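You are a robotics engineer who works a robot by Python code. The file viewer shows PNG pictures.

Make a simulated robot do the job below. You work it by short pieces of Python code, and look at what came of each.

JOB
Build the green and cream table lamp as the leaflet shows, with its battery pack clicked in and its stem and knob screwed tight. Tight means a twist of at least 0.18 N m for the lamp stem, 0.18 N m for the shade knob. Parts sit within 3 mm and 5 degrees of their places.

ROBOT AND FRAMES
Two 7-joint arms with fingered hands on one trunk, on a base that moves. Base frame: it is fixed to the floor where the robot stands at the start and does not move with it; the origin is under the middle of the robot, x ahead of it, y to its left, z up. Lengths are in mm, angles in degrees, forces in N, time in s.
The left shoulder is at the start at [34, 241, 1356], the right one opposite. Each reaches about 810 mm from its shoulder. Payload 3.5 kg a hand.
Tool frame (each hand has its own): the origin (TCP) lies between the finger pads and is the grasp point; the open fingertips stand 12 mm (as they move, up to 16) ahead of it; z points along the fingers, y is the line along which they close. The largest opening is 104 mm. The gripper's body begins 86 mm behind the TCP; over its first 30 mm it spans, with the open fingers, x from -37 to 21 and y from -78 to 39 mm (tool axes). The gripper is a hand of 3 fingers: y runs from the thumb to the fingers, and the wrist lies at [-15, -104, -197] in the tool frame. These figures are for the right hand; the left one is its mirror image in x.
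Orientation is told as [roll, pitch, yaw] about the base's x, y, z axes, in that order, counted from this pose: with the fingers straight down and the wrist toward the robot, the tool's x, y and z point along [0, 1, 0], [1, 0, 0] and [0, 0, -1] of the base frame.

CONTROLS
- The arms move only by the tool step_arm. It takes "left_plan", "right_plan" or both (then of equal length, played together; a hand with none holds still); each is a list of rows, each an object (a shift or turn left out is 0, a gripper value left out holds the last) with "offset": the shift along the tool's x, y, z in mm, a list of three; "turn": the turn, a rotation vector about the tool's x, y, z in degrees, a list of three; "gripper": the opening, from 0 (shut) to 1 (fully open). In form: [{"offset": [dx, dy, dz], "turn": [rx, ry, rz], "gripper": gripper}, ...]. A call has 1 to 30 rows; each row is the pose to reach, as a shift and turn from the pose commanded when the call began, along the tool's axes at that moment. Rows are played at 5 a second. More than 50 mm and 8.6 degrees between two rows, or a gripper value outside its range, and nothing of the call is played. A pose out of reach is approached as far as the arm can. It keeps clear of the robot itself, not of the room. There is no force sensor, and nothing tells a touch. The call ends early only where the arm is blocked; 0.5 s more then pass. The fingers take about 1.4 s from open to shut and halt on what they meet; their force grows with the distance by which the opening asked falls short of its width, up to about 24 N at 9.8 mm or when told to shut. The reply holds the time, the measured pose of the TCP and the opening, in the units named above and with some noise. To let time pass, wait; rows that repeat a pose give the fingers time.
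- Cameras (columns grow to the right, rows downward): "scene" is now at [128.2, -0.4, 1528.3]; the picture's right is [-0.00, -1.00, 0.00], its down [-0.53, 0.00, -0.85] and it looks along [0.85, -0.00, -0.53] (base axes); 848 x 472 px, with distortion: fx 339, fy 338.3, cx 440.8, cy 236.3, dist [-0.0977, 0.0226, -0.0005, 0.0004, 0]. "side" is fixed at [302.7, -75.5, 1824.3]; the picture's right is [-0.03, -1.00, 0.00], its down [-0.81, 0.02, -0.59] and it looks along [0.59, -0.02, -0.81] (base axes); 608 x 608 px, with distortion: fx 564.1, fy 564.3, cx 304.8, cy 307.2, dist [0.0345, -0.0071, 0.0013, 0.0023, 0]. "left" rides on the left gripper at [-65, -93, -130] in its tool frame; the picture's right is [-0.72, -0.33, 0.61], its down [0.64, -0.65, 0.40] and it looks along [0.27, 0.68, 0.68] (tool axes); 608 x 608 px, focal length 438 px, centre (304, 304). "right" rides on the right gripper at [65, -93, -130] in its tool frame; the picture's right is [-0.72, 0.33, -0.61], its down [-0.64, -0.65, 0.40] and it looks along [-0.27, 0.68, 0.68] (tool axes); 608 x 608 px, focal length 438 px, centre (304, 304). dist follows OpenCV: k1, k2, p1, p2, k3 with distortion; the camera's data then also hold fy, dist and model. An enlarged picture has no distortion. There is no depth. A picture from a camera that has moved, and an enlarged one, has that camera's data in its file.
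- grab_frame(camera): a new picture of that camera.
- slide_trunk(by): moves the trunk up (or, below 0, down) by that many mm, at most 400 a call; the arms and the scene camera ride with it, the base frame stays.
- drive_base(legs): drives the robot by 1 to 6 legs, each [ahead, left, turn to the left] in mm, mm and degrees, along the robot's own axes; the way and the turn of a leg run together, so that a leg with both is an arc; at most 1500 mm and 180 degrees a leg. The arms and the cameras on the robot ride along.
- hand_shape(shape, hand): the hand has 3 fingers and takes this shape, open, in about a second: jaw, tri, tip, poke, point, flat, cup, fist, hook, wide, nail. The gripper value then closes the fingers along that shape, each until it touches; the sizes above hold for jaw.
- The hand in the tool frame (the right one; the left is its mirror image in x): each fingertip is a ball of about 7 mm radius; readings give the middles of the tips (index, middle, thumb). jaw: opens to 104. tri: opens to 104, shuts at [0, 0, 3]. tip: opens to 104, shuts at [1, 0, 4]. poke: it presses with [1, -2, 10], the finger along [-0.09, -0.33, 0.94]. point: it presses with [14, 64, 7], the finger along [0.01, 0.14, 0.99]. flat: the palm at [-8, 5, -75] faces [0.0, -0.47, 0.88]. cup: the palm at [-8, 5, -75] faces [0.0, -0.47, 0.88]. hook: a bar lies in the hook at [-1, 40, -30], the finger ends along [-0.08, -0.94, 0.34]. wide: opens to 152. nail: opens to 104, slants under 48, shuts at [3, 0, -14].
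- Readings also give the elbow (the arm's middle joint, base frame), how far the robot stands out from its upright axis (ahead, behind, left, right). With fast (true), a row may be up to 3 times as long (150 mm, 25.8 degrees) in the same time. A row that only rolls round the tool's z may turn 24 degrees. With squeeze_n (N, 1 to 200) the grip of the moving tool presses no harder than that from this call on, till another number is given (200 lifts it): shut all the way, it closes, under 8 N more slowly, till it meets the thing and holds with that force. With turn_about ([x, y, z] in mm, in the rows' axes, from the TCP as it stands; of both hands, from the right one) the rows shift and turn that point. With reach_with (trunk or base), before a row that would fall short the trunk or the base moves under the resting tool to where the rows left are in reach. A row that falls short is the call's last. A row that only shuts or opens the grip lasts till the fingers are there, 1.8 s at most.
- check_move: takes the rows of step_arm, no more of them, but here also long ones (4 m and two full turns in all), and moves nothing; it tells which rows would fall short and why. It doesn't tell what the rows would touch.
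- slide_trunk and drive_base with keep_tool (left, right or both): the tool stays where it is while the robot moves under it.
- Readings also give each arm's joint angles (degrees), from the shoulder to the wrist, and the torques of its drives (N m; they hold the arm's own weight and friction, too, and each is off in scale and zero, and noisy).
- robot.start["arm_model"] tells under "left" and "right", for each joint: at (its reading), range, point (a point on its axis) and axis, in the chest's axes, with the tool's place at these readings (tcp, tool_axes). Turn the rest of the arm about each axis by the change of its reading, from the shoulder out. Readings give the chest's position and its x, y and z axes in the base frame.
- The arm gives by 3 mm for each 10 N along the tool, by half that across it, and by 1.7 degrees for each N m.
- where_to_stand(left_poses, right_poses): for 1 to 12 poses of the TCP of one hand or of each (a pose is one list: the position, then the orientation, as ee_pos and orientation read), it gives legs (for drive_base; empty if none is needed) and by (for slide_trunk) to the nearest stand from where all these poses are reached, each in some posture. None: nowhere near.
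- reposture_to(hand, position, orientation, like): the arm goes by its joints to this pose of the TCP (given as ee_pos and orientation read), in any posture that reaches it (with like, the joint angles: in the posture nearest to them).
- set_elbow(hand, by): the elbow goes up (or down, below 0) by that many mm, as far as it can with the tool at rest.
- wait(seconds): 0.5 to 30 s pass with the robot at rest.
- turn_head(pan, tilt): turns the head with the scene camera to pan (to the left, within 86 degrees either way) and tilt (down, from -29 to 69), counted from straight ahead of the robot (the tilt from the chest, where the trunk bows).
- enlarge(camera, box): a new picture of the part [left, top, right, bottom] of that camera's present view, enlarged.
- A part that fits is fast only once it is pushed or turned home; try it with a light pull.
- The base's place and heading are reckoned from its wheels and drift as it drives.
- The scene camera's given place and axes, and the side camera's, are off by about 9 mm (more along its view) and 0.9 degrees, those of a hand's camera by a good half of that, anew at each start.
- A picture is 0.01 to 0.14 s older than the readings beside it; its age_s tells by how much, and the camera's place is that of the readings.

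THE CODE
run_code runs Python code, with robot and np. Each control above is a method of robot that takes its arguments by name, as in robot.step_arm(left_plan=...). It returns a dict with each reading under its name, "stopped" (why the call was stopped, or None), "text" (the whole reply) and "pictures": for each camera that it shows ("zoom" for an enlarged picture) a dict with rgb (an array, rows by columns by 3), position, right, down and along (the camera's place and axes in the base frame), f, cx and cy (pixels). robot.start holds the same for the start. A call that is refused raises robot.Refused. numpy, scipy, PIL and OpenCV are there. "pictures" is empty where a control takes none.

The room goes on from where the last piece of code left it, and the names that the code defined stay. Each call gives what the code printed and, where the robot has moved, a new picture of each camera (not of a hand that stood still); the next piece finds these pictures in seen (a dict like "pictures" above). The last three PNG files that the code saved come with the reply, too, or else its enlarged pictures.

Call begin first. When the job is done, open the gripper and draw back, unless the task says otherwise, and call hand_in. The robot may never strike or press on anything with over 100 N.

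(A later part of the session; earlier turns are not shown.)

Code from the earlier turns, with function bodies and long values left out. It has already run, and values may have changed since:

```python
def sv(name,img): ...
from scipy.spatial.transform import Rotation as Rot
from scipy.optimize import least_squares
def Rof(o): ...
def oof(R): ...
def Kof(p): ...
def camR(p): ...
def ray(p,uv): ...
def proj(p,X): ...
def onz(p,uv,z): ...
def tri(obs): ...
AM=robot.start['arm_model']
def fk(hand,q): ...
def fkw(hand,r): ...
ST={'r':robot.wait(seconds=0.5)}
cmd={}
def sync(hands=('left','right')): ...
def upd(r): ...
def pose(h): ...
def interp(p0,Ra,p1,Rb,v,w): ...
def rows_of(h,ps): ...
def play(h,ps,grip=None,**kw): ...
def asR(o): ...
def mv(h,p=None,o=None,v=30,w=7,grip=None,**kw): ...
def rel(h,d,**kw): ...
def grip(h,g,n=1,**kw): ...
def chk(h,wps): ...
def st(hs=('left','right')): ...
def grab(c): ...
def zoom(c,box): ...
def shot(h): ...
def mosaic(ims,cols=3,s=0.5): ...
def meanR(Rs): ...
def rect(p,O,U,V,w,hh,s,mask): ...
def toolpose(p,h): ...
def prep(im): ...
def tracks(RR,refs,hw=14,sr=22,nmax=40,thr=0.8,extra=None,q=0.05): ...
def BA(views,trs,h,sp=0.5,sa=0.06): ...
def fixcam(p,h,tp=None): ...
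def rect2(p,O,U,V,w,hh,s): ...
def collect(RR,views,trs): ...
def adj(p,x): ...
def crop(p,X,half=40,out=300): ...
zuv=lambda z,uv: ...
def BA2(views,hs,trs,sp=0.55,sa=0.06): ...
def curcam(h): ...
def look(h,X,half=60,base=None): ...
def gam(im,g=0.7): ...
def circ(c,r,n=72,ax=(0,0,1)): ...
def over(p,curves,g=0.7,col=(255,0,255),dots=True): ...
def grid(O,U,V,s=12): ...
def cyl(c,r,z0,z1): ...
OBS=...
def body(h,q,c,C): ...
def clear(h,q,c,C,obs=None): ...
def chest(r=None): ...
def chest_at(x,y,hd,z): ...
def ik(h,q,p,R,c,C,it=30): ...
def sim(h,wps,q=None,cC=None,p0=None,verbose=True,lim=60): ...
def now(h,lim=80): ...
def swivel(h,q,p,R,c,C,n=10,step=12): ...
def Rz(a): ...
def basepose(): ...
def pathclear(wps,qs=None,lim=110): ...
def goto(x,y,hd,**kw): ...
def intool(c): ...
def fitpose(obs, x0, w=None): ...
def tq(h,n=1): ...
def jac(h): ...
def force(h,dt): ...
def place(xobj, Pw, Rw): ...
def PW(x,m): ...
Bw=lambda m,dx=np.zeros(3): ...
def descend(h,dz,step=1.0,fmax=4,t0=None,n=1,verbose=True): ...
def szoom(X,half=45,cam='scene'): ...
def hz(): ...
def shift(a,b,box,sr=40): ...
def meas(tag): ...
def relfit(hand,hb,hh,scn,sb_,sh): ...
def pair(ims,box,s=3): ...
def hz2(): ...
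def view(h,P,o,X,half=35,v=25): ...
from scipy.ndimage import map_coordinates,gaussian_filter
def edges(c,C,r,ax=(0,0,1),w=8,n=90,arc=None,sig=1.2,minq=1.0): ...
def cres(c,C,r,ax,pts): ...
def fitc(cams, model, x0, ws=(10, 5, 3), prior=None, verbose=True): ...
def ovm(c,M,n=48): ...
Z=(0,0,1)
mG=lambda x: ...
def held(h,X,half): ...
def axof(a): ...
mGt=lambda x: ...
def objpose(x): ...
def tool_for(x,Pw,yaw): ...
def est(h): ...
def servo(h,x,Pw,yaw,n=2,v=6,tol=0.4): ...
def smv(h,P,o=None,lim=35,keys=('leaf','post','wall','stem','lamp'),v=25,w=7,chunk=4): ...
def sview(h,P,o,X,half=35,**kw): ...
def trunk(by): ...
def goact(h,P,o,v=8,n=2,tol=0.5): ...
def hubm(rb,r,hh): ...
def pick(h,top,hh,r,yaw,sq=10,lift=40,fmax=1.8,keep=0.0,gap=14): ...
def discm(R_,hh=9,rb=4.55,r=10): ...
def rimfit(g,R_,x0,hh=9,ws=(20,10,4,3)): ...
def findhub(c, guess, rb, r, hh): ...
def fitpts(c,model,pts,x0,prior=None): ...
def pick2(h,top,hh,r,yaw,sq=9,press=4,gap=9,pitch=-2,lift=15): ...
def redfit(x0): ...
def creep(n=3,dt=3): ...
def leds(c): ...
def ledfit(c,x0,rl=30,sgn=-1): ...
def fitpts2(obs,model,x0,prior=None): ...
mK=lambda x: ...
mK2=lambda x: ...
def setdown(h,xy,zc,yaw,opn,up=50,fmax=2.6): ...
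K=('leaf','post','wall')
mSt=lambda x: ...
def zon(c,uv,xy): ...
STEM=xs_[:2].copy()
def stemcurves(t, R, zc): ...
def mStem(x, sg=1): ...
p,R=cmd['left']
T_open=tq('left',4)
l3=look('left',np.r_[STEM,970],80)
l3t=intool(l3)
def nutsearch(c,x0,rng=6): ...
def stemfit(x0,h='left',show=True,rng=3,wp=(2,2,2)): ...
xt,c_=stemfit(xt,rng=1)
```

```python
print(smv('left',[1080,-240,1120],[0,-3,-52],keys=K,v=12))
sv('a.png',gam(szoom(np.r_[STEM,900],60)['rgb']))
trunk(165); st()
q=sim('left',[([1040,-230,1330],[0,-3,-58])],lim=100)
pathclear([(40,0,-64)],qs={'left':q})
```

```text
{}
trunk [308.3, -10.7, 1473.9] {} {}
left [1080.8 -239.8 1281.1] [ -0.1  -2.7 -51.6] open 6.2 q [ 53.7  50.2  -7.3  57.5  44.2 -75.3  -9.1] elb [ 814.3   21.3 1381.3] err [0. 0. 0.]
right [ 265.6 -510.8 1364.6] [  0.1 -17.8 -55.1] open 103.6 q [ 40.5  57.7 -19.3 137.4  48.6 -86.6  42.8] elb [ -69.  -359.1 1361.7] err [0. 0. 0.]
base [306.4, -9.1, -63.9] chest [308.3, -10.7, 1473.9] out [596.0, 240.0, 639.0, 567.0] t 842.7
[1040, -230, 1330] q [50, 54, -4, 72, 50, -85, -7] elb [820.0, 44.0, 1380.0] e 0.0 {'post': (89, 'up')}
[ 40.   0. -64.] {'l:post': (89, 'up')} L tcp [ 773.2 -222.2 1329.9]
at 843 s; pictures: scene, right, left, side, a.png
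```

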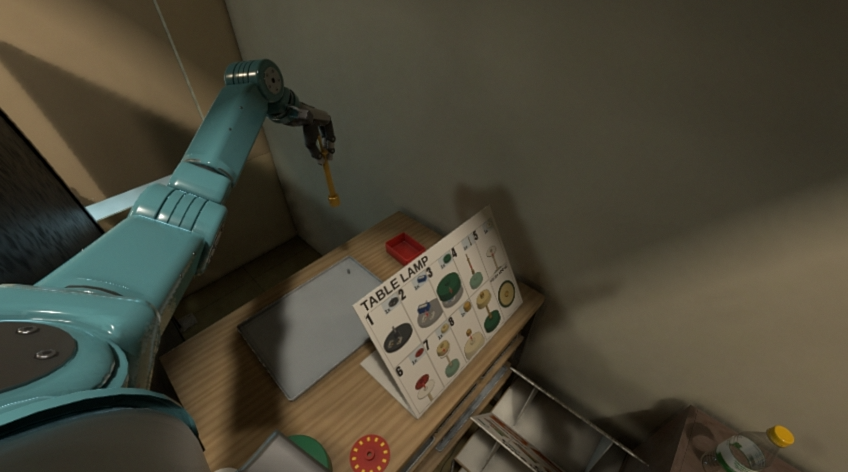

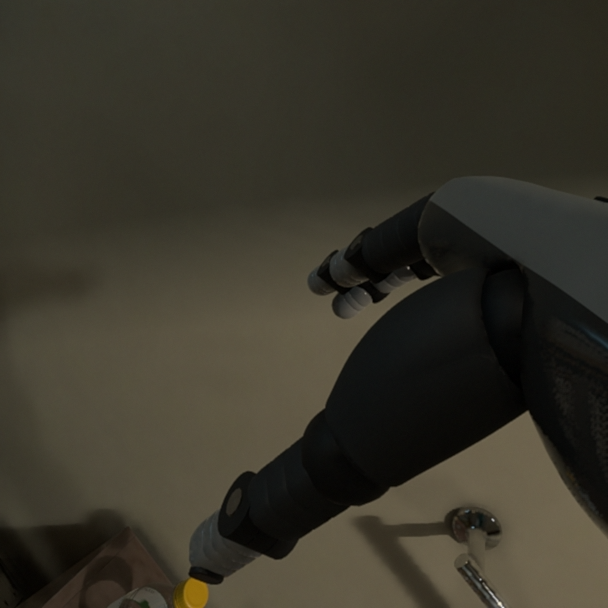

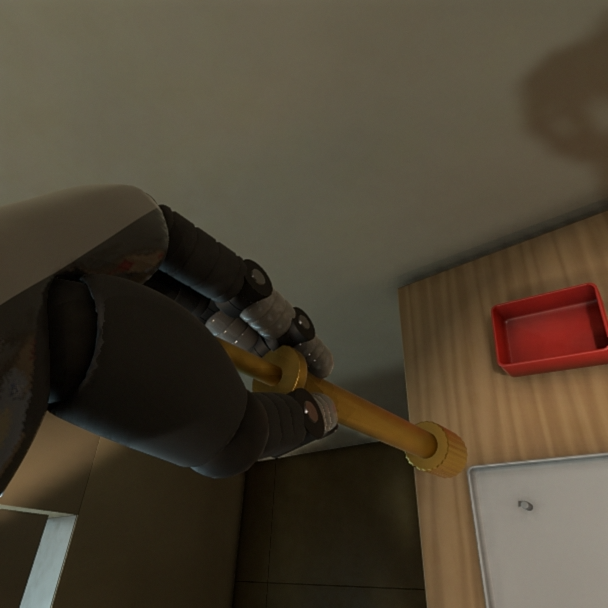

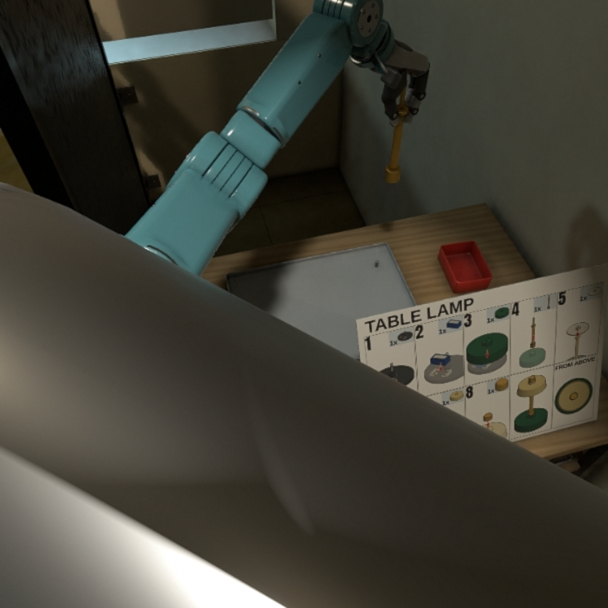

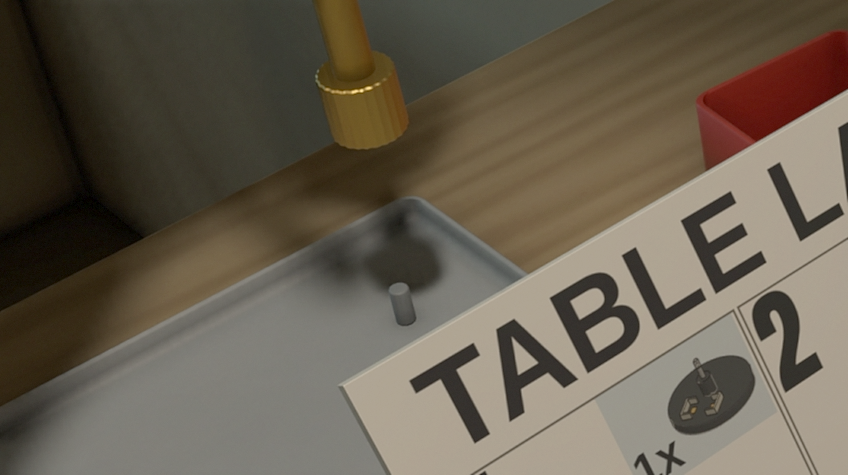

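```python
print(smv('left',[1040,-230,1332],[0,-3,-58],keys=K,v=12))
goto(40,0,-64); print(ST['r'].get('stopped')); st()
xt,c_=stemfit(xt,rng=3)
```

```text
{}
None
left [ 765.5 -221.  1336.4] [  0.4  -2.9 -58.5] open 5.5 q [ 50.9  54.1  -4.2  71.7  50.2 -85.7  -7.7] elb [ 547.7   52.3 1384.8] err [0. 0. 0.]
right [  -8.6 -497.8 1365.4] [  0.2 -17.9 -55.2] open 103.6 q [ 40.6  57.7 -19.3 137.3  48.7 -86.7  42.8] elb [-341.8 -350.6 1361.8] err [0. 0. 0.]
base [34.6, 4.2, -64.3] chest [34.9, -0.6, 1475.1] out [568.0, 240.0, 611.0, 568.0] t 847.1
fit [1.88, 2.08, -12.87, 3.41, -2.25] n [[66, 71, 37]] med 0.51
 nut bottom in tool [ -3.6  -6.2 125.8]
at 847 s; pictures: scene, right, left, side, c.png
```

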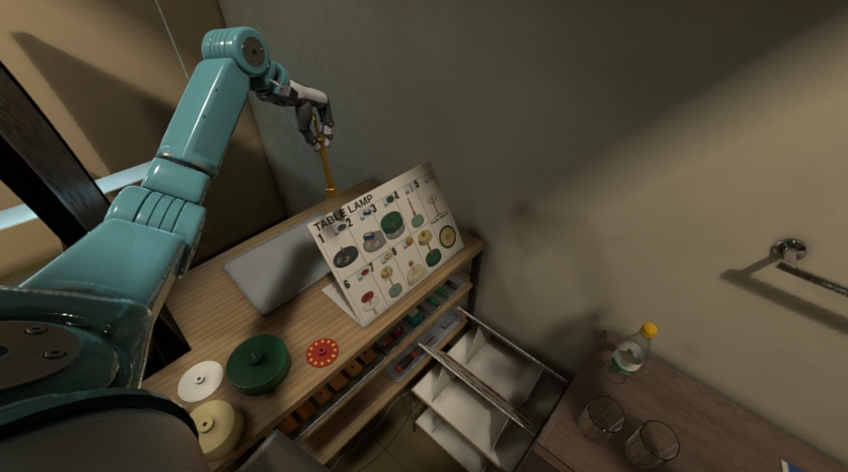

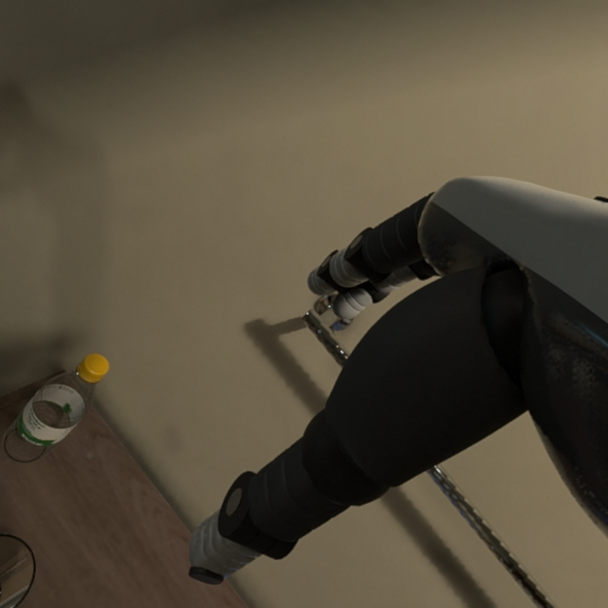

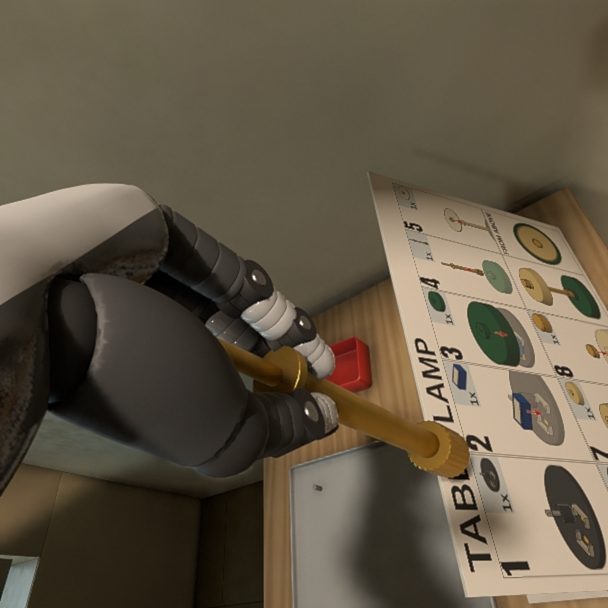

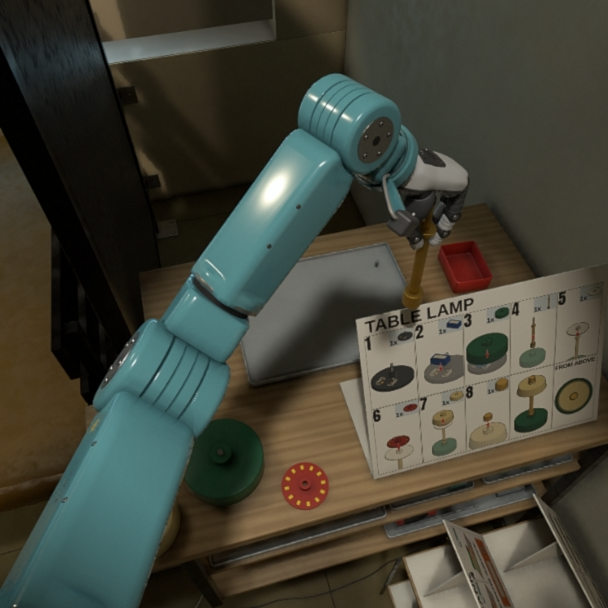

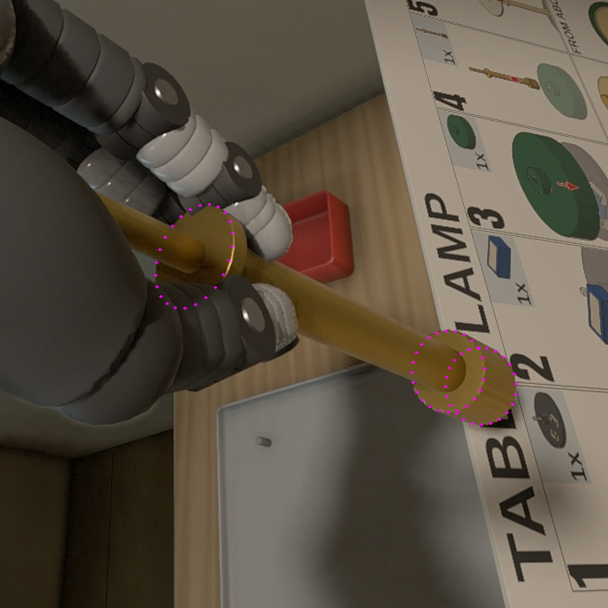

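```python
OBS.pop('stem',None)
q0=np.array([35,45,-5,95,45,-75,0.])
def yawrange(stand,z,P,h='left',y0=-25):
    c,C=chest_at(*stand,z); ob={k:OBS[k] for k in('leaf','post')}
    qs,e=ik(h,q0,np.array(P,float),Rof([0,-3,y0]),c,C,100); out=[]
    for sg in(1,-1):
        q=qs.copy(); y=y0; last=None
        while abs(y)<170:
            y+=sg*5; q2,e=ik(h,q,np.array(P,float),Rof([0,-3,y]),c,C)
            cl=min(v[0] for v in clear(h,q2,c,C,ob).values())
            rg=np.array(AM[h]['range']); m=min((q2-rg[:,0]).min(),(rg[:,1]-q2).min())
            if e>1 or cl<45 or m<3 or q2[3]<15 or np.abs(q2-q).max()>15: break
            q=q2; last=(y,np.round(q).astype(int).tolist(),cl)
        out.append(last)
    return out
for stand in [(100,0,-18),(140,0,-10),(180,0,0),(180,0,-10),(180,-40,0)]:
    for z in (1400,1450):
        print(stand,z,yawrange(stand,z,[668,63,1070]))
```

```text
(100, 0, -18) 1400 [(45, [35, 4, -24, 89, -25, -110, 72], 132), (-110, [53, 28, -32, 58, 82, -92, -81], 47)]
(100, 0, -18) 1450 [(100, [57, -11, -1, 29, -38, -110, 124], 120), (-110, [52, 25, -35, 47, 81, -87, -89], 47)]
(140, 0, -10) 1400 [(45, [34, -3, -31, 89, -28, -111, 72], 132), (-110, [54, 22, -38, 61, 81, -91, -78], 47)]
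(140, 0, -10) 1450 [(90, [47, -19, -11, 45, -41, -112, 112], 113), (-110, [53, 19, -40, 51, 81, -86, -86], 47)]
(180, 0, 0) 1400 [(50, [34, -12, -38, 84, -32, -112, 75], 133), (-110, [56, 12, -44, 60, 81, -91, -78], 47)]
(180, 0, 0) 1450 [(60, [31, -19, -30, 70, -40, -105, 84], 130), (-110, [55, 10, -47, 49, 81, -86, -86], 47)]
(180, 0, -10) 1400 [(35, [27, 1, -34, 103, -26, -111, 65], 133), (-110, [47, 27, -38, 77, 83, -89, -70], 47)]
(180, 0, -10) 1450 [(65, [27, -13, -23, 80, -43, -111, 86], 123), (-110, [46, 25, -41, 69, 83, -84, -77], 47)]
(180, -40, 0) 1400 [(50, [32, -7, -35, 90, -30, -112, 71], 133), (-110, [55, 17, -42, 62, 82, -93, -80], 47)]
(180, -40, 0) 1450 [(75, [33, -19, -23, 66, -44, -109, 92], 115), (-110, [54, 14, -45, 52, 81, -88, -88], 47)]
at 847 s; pictures: none, as the robot has not moved
```

```python
print(smv('left',[670,-190,1325],[0,-3,-60],keys=K,v=15))
pathclear([(40,0,-38)])
goto(35,4,-38); st(('left',))
print(smv('left',[620,-90,1280],[0,-3,-45],keys=K,v=15))
pathclear([(35,4,-10)])
```

```text
{}
[ 40.   0. -38.] {} L tcp [ 696.4  107.2 1324.4]
left [ 692.1  112.1 1325.2] [ -0.2  -2.9 -33.6] open 6.1 q [ 25.5  57.4  11.1 103.   55.5 -91.6   8.6] elb [ 433.8  322.4 1344.3] err [0. 0. 0.]
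base [35.3, 0.9, -37.9] chest [36.5, 1.6, 1475.7] out [505.0, 240.0, 573.0, 567.0] t 851.2
{}
[ 35.   4. -10.] {} L tcp [ 593.1  197.4 1281.6]
at 856 s; pictures: scene, right, left, side
```

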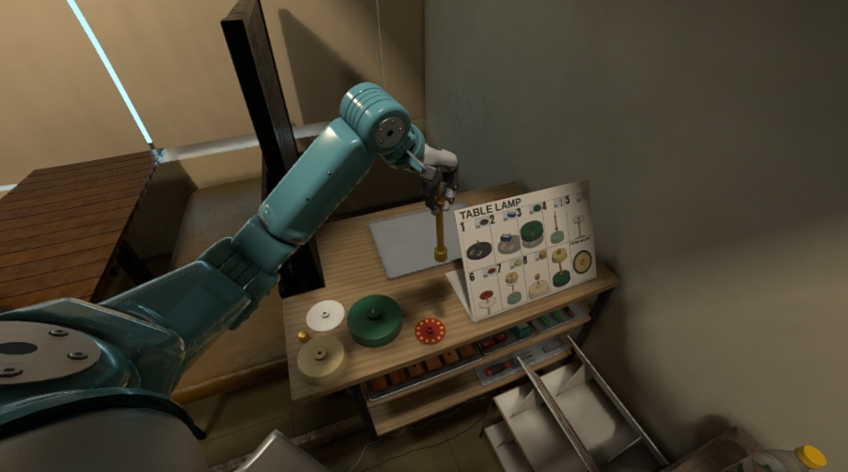

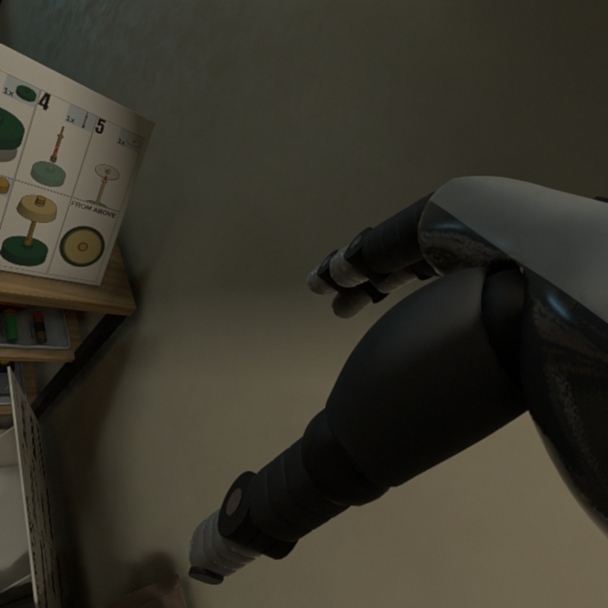

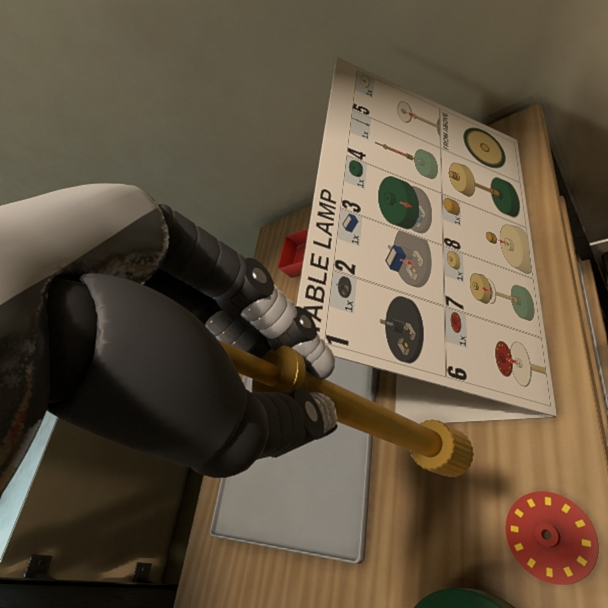

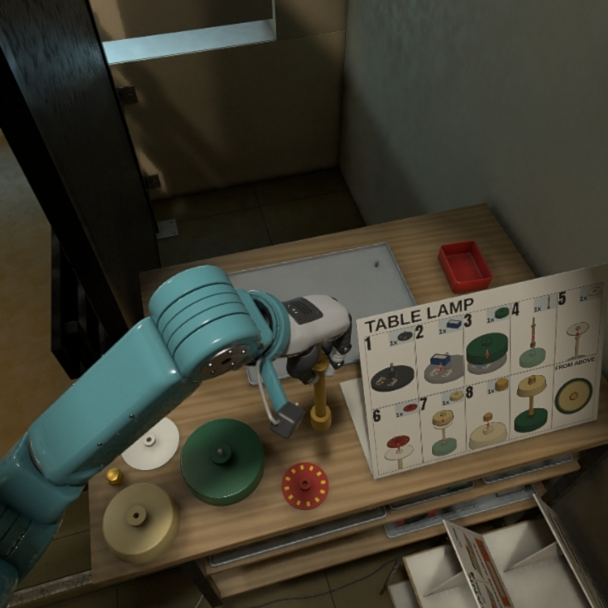

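```python
goto(35,4,-10)
print(smv('left',[540,60,1200],[0,-3,-20],keys=K,v=15))
pathclear([(140,0,-10)])
goto(140,0,-10); trunk(-45); st()
upd(robot.turn_head(pan=15,tilt=50))
xt,c_=stemfit(xt,rng=3)
sim('right',[([520,-150,1150],[0,-25,25]),([590,-10,1000],[0,-30,40]),([632,31,933],[0,-30,40])],lim=100)
```

```text
{}
[140.   0. -10.] {} L tcp [ 642.1   64.7 1199.5]
trunk [142.6, 1.7, 1430.8] {} {}
left [ 641.4   65.6 1154.7] [ -0.1  -3.2 -18.9] open 5.9 q [ 31.6  20.2 -28.8 114.1  17.8 -92.4  27.3] elb [ 385.1  293.4 1195.4] err [0. 0. 0.]
right [ 521.1 -323.4 1321.8] [  0.3 -17.9  -1. ] open 103.6 q [ 40.6  57.7 -18.6 138.   48.8 -87.   42.9] elb [ 203.5 -504.2 1316.9] err [0. 0. 0.]
base [137.9, 4.4, -10.0] chest [142.6, 1.7, 1430.8] out [537.0, 240.0, 401.0, 567.0] t 865.0
fit [1.7, 1.48, -13.91, 3.69, -3.54] n [[65, 61, 40]] med 0.6
 nut bottom in tool [ -6.9  -7.5 124.5]
[520, -150, 1150] q [19, 41, -43, 133, 16, -54, 31] elb [181.0, -436.0, 1208.0] e 0.0 {}
[590, -10, 1000] q [27, 17, -62, 85, 15, -18, 17] elb [251.0, -328.0, 1171.0] e 0.0 {}
[632, 31, 933] q [34, 1, -69, 50, 18, 0, 17] elb [297.0, -248.0, 1184.0] e 0.1 {'table': (59, 'fing'), 'lamp': (35, 'fing')}
at 866 s; pictures: scene, right, left, side, c.png
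```

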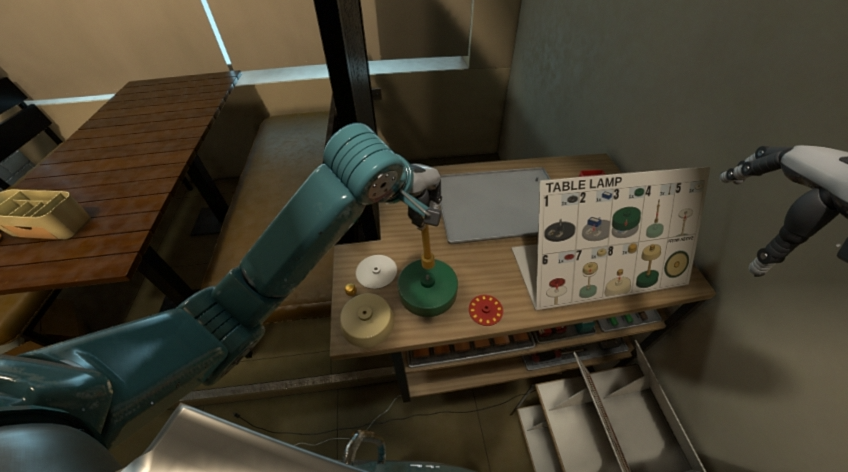

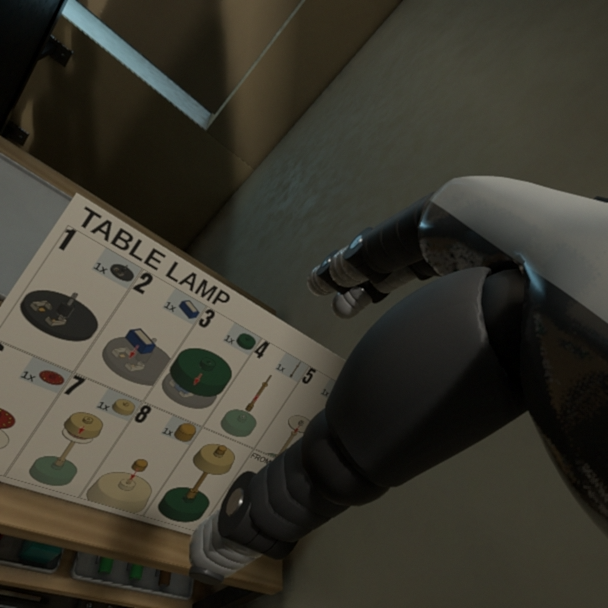

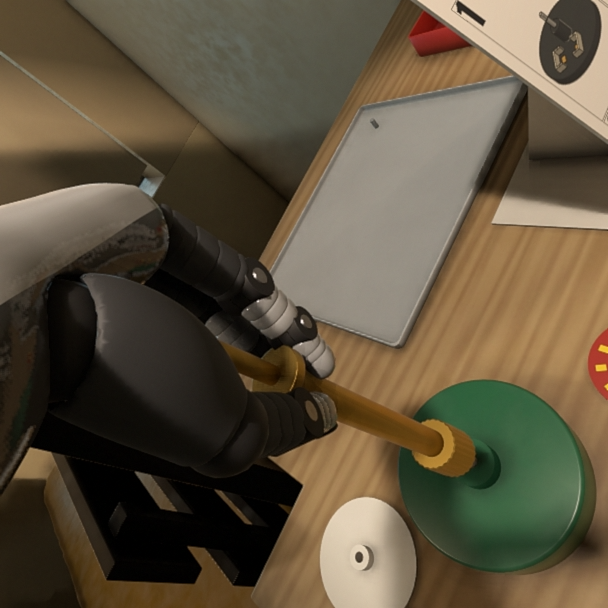

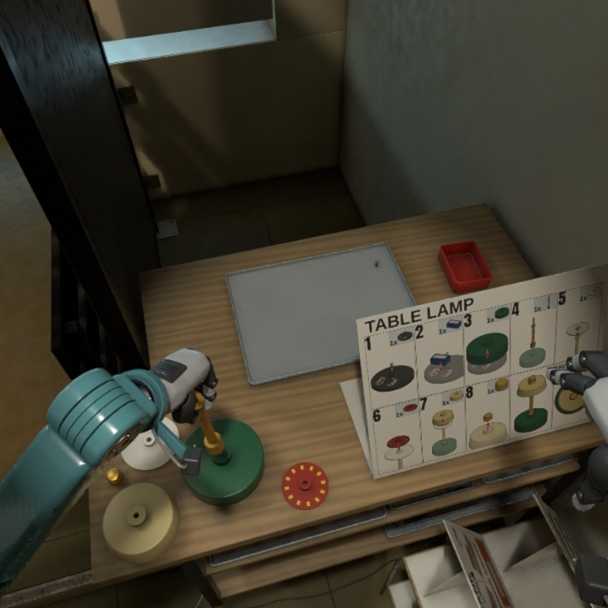

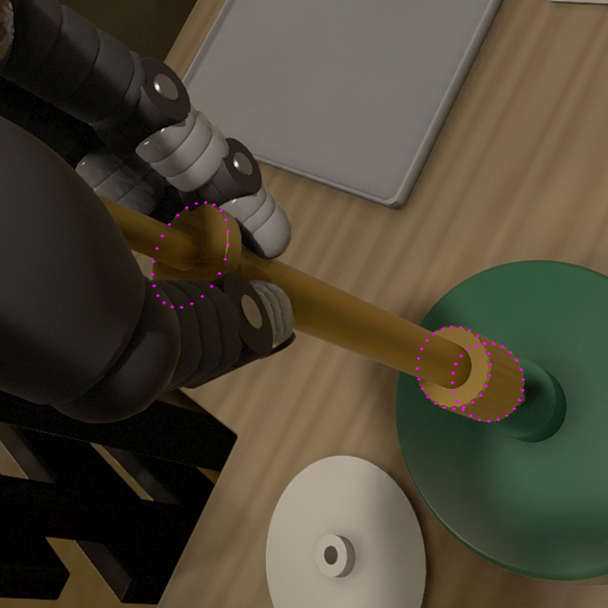

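```python
grip('left',0.0,n=1,squeeze_n=7)
print(smv('left',[640,85,1120],[0,-3,-20],keys=K,v=15))
grip('right',0.0,squeeze_n=10)
def rpose(X,yaw,pitch,Xt=(46,26,66)):
    R=Rof([0,pitch,yaw]); return np.array(X,float)-R@np.array(Xt,float),R
P,R=rpose([668,63,945],45,-42,(50,35,80)); print(P,oof(R))
sim('right',[([520,-170,1180],[0,-28,25]),(P+[-10,-10,50],R),(P,R)],lim=100)
```

```text
{}
[647.1 -28.6 981. ] [  0. -42.  45.]
[520, -170, 1180] q [17, 45, -37, 136, 21, -52, 30] elb [171.0, -452.0, 1221.0] e 0.0 {}
[637.0, -39.0, 1031.0] q [41, 22, -76, 74, 33, 8, 14] elb [297.0, -359.0, 1214.0] e 0.0 {}
[647.0, -29.0, 981.0] q [43, 14, -83, 55, 33, 19, 17] elb [313.0, -317.0, 1209.0] e 0.0 {'table': (91, 'fing'), 'lamp': (93, 'fing')}
at 872 s; pictures: scene, right, left, side
```

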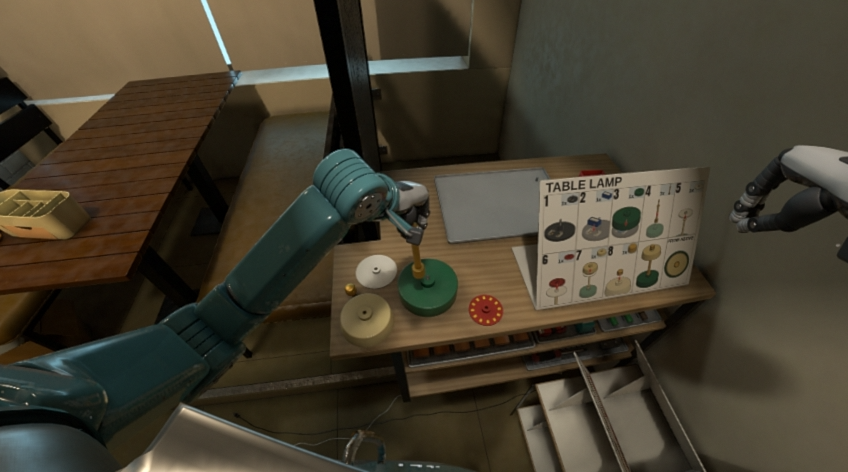

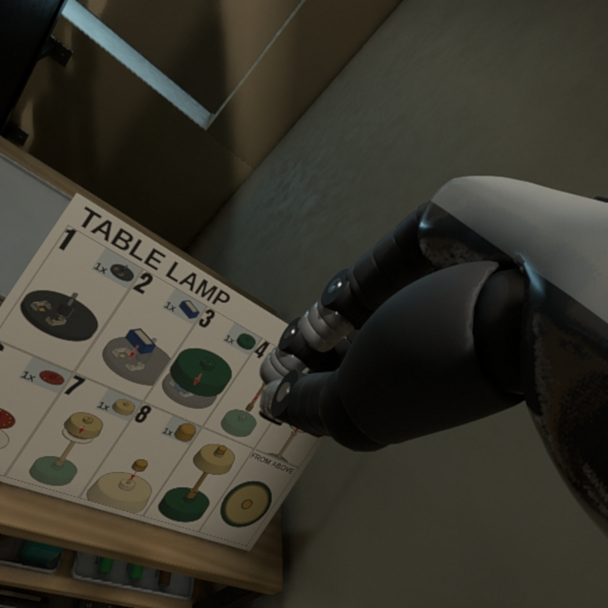

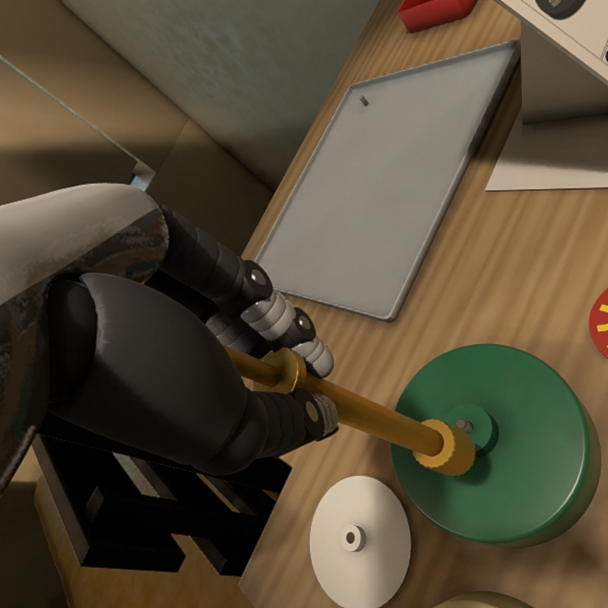

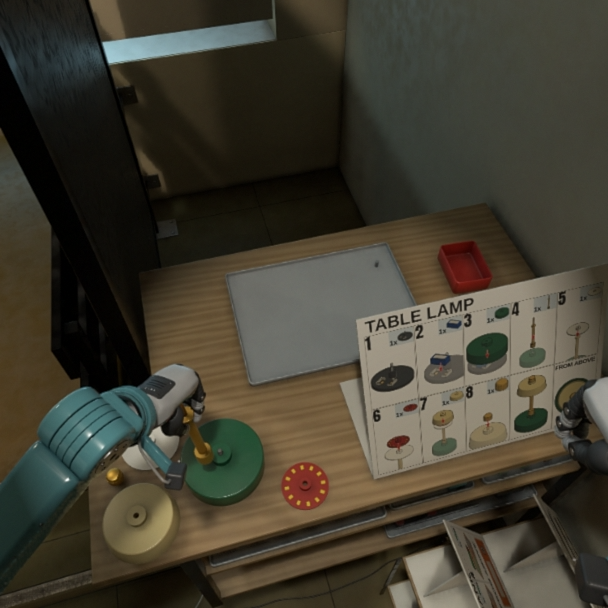

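```python
P,R=rpose([668,63,945],28,-40,(50,35,80)); print(P)
print(smv('right',[520,-170,1180],[0,-28,20],keys=K))
print(smv('right',P+[-10,-10,50],R,keys=K)); print(smv('right',P,R,keys=K,v=15))
robot.wait(seconds=0.5); st()
r1=look('right',[668,63,960],55); l1=look('left',[668,63,940],40)
sv('r1.png',gam(r1['rgb'])); sv('l1.png',gam(l1['rgb']))
```

```text
[622.4 -17.9 983.8]
{}
{}
{}
left [ 641.    85.9 1119.9] [  0.   -3.1 -20. ] open 4.3 q [ 26.2  23.6 -27.6 113.2  18.6 -85.4  25.2] elb [ 363.2  319.1 1185.8] err [ 1.   0.9 -0.1]
right [620.5 -20.1 982.2] [ -0.3 -39.8  28.4] open 0.0 q [ 14.2   4.7 -43.2  73.5 -15.2  -4.   27.9] elb [ 208.  -258.4 1139.3] err [-1.9 -2.2 -1.6]
base [137.9, 4.4, -10.0] chest [142.2, 1.5, 1431.1] out [533.0, 240.0, 419.0, 318.0] t 880.0
at 881 s; pictures: scene, right, side, r1.png, l1.png
```

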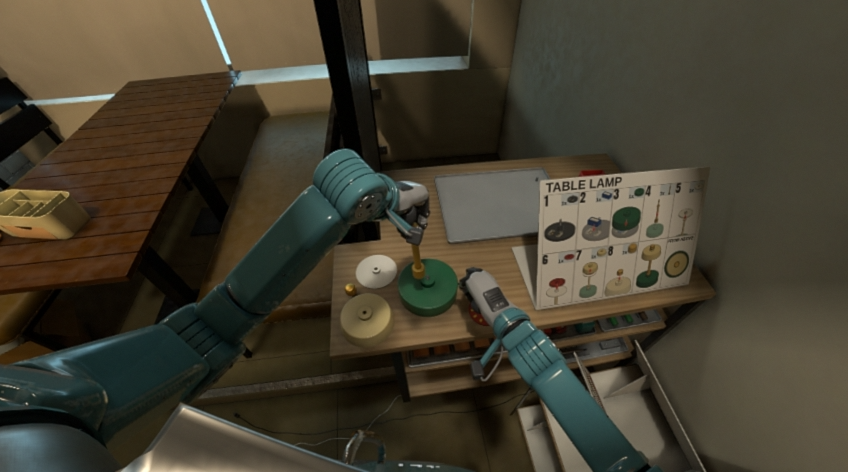

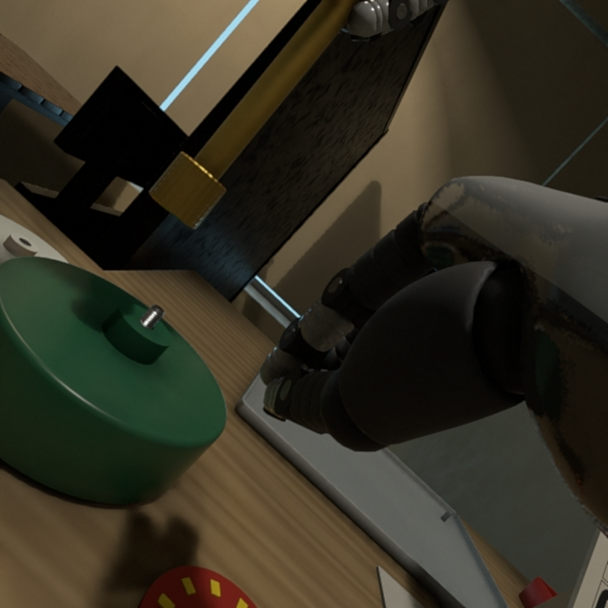

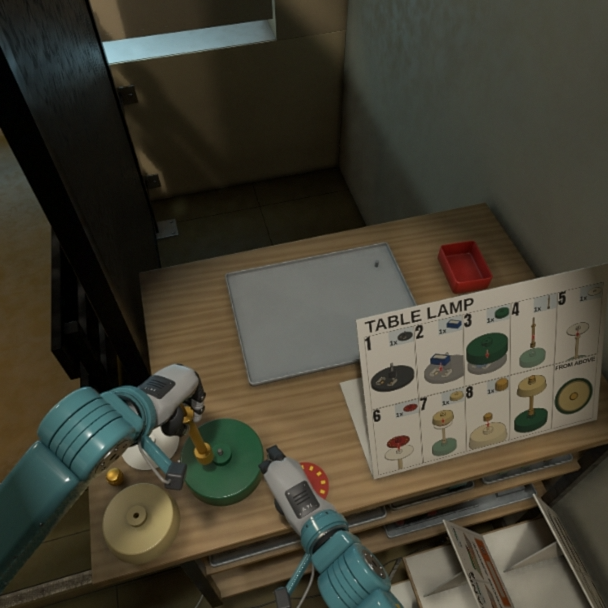

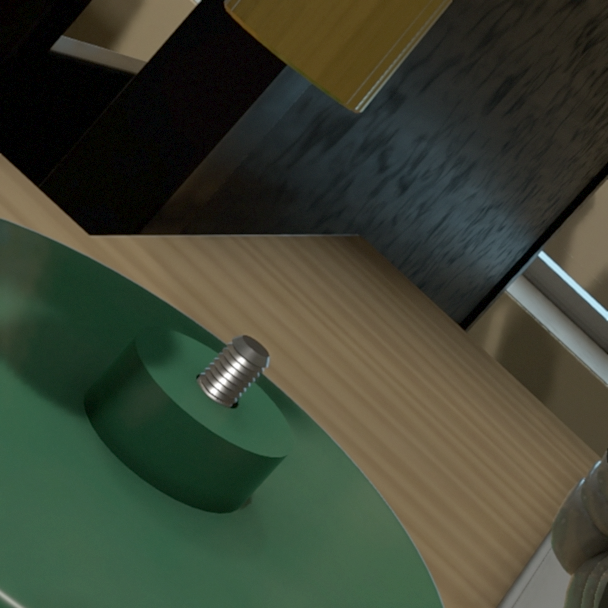

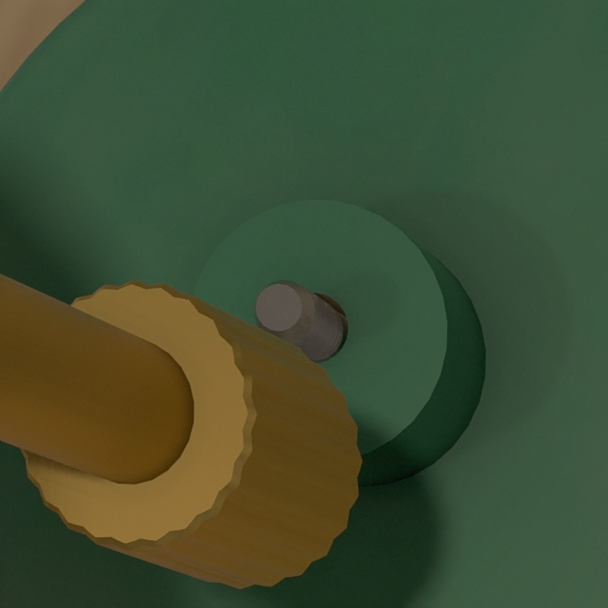

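```python
print(tri([(r1,(256,348)),(l1,(278,307))]))
def grads(c,sig=1.2):
    key=('g',sig)
    if key not in c: c[key]=[gaussian_filter(gam(c['rgb'],0.6)[...,k].astype(float),sig) for k in range(3)]
    return c[key]
def sil(c,A,B,r,n=20):
    A=np.array(A,float);B=np.array(B,float); ax=(B-A)/np.linalg.norm(B-A); out=[]
    for sg in(1,-1):
        P=A+np.linspace(0,1,n)[:,None]*(B-A); d=c['position']-P; d=d-np.outer(d@ax,ax); L=np.linalg.norm(d,axis=1,keepdims=True); d=d/L; e=np.cross(ax,d)*sg
        cs=r/L; out.append(P+r*(cs*d+np.sqrt(1-cs**2)*e))
    return out
def siledges(c,A,B,r,w=6,n=20,minq=0.7):
    G=grads(c); res=[]; H,W=c['rgb'].shape[:2]
    for P in sil(c,A,B,r,n):
        uv=proj(c,P); t=uv[-1]-uv[0]; nn=np.array([t[1],-t[0]]); nn/=np.linalg.norm(nn)
        s=np.arange(-w,w+.01,0.25); S=uv[:,None,:]+s[None,:,None]*nn-0.5
        pr=np.stack([map_coordinates(g,[S[...,1],S[...,0]],order=1,mode='nearest') for g in G],-1)
        g=np.linalg.norm(np.gradient(pr,0.25,axis=1),axis=2); k=g.argmax(1); q=g.max(1)
        ok=(k>0)&(k<len(s)-1)&(q>minq)&(uv[:,0]>w)&(uv[:,1]>w)&(uv[:,0]<W-w)&(uv[:,1]<H-w)
        res.append((uv+s[k][:,None]*nn)[ok])
    return res
def silres(c,A,B,r,E):
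    out=[]
    for P,pts in zip(sil(c,A,B,r,2),E):
        uv=proj(c,P); t=uv[1]-uv[0]; nn=np.array([t[1],-t[0]]); nn/=np.linalg.norm(nn); out.append((pts-uv[0])@nn)
    return np.concatenate(out)
def fitg(items,x0,ws=(10,5,3),prior=None,verbose=True):
    # items: list of (cam, f) with f(x)->(circles, cylinders)
    x=np.array(x0,float)
    for w in ws:
        E=[]
        for c,f in items:
            ci,cy=f(x); E.append(([edges(c,C,r,ax,w=w,arc=arc) for C,r,ax,arc in ci],[siledges(c,A,B,r,w=w) for A,B,r in cy]))
        def g(y):
            o=[]
            for (c,f),(Ec,Ey) in zip(items,E):
                ci,cy=f(y); o+=[cres(c,C,r,ax,p) for (C,r,ax,arc),p in zip(ci,Ec)]+[silres(c,A,B,r,e) for (A,B,r),e in zip(cy,Ey)]
            if prior is not None: o.append(np.array(prior(y),float))
            return np.concatenate(o)
        s=least_squares(g,x,loss='cauchy',f_scale=max(1,w/4)); x=s.x
    if verbose: print('fit',np.round(x,2).tolist(),'n',[[len(p) for p in Ec]+[len(e[0])+len(e[1]) for e in Ey] for Ec,Ey in E],'med',round(float(np.median(np.abs(s.fun))),2))
    return x
def ovg(c,M,n=36):
    ci,cy=M; return over(c,[circ(C,r,n,ax) for C,r,ax,arc in ci]+[P for A,B,r in cy for P in sil(c,A,B,r,10)])
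X=tri([(r1,(256,348)),(l1,(278,307))])[0]
mHub=lambda x:([(x[:3],17,Z,None),(x[:3]-[0,0,14],17,Z,'near'),(x[:3]+[0,0,x[3]],3.0,Z,None)],[(x[:3]-[0,0,12],x[:3]-[0,0,2],17)])
xh=fitg([(r1,mHub),(l1,mHub)],np.r_[X-[0,0,11],11],ws=(8,5,3))
sv('r1.png',ovg(r1,mHub(xh))); sv('l1.png',ovg(l1,mHub(xh)))
```

```text
(array([667.7,  65. , 947.6]), array([0.4, 0.4]))
fit [667.36, 65.07, 936.91, 11.09] n [[71, 34, 89, 3], [64, 37, 83, 28]] med 0.7
at 881 s; pictures: r1.png, l1.png
```

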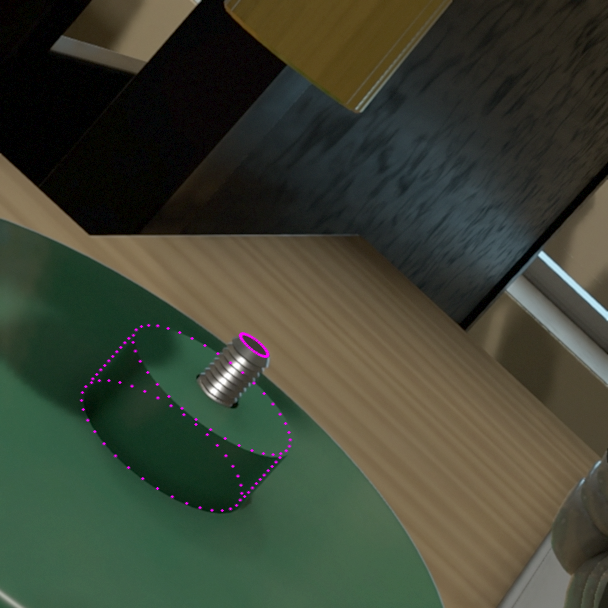

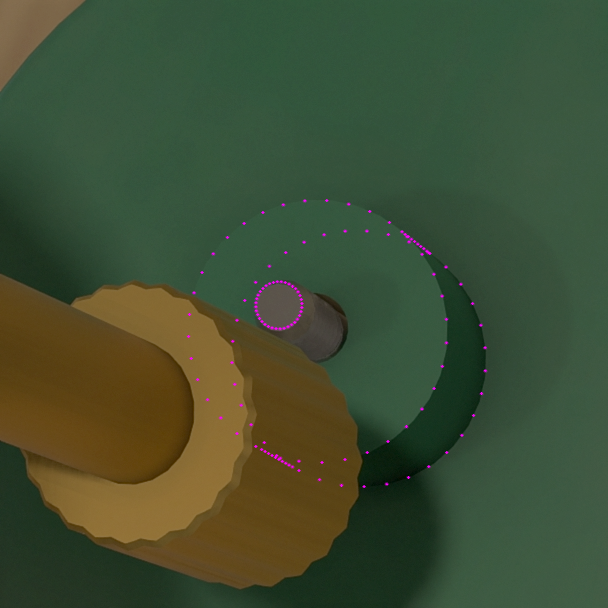

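```python
HUB=np.array([667.5,65.0,937.0])
def upv(x): return -axof(x[3:5])
def mSL(x):
    u=upv(x); b=x[:3]; return ([(b+139*u,11.95,u,None),(b+22.9*u,12.65,u,None),(b,12.65,u,'near')],[(b+45*u,b+110*u,7.0)])
def mSR(x):
    u=upv(x); b=x[:3]; return ([(b,12.65,u,'near')],[(b+2*u,b+21*u,12.65),(b+30*u,b+115*u,7.0)])
def t2w(xt,t,R):
    u=R@axof(xt[3:5]); b=t+R@xt[:3]-139*u; return np.r_[b,np.degrees(-np.arcsin(u[1])),np.degrees(np.arcsin(u[0]))]
def w2t(xw,t,R):
    u=upv(xw); ct=R.T@(xw[:3]+139*u-t); ut=R.T@u; return np.r_[ct,np.degrees(np.arcsin(ut[1])),np.degrees(-np.arcsin(ut[0]))]
def stem2(xt,show=True,rng=2.5):
    xt1,cl=stemfit(xt,rng=rng,show=False)
    l=look('left',cmd['left'][0]+cmd['left'][1]@(xt1[:3]+[0,0,50]),85)
    x0=t2w(xt1,*l['tool']); r=look('right',x0[:3]+[0,0,45],75)
    xw=fitg([(l,mSL),(r,mSR)],x0,ws=(9,5,3))
    if show: sv('l1.png',ovg(l,mSL(xw),24)); sv('r1.png',ovg(r,mSR(xw),24))
    xt2=w2t(xw,*l['tool']); print('world',np.round(xw,2),'tool',np.round(xt2,2))
    return xw,xt2,l,r
def toolS(xt,B,yaw):
    # tool pose with the stem upright, nut bottom at B
    Ro=Rot.from_rotvec(np.radians([xt[3],xt[4],0])).as_matrix(); Rt=Rof([0,0,yaw])@Ro.T
    return np.array(B,float)+[0,0,139]-Rt@xt[:3],Rt
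xt,c_=stemfit(xt,rng=2.5,show=False)
P,R=toolS(xt,HUB+[0,0,35],35); print(P,oof(R))
print(smv('left',P,R,keys=K,w=6)); robot.wait(seconds=0.5)
xw,xt,l,r=stem2(xt); st()
```

```text
fit [1.92, 1.46, -13.11, 3.53, -3.67] n [[52, 61, 42]] med 0.62
 nut bottom in tool [ -7.   -7.1 125.3]
[ 667.6   63.8 1097.7] [ 3.7 -3.5 34.9]
{}
fit [2.85, 2.26, -12.7, 4.15, -4.04] n [[68, 67, 42]] med 0.51
 nut bottom in tool [ -6.9  -7.8 125.6]
fit [666.59, 64.99, 973.6, -0.1, 0.48] n [[71, 72, 42, 38], [41, 36, 40]] med 0.9
world [666.6  65.  973.6  -0.1   0.5] tool [  2.5   1.7 -13.5   3.9  -3.9]
left [ 668.5   63.3 1098.9] [ 4.1 -3.5 35. ] open 6.2 q [  36.4    1.1  -35.6   87.1  -20.6 -108.3   66.7] elb [ 395.3  188.  1198. ] err [ 0.9 -0.5  1.2]
right [620.6 -20.5 982.4] [ -0.2 -39.8  28.4] open 0.0 q [ 14.2   4.8 -43.3  73.8 -15.1  -4.2  28. ] elb [ 209.2 -259.7 1140.5] err [-1.8 -2.6 -1.4]
base [137.9, 4.4, -10.0] chest [142.3, 1.2, 1430.6] out [556.0, 240.0, 305.0, 319.0] t 883.8
at 884 s; pictures: scene, left, side, l1.png, r1.png
```

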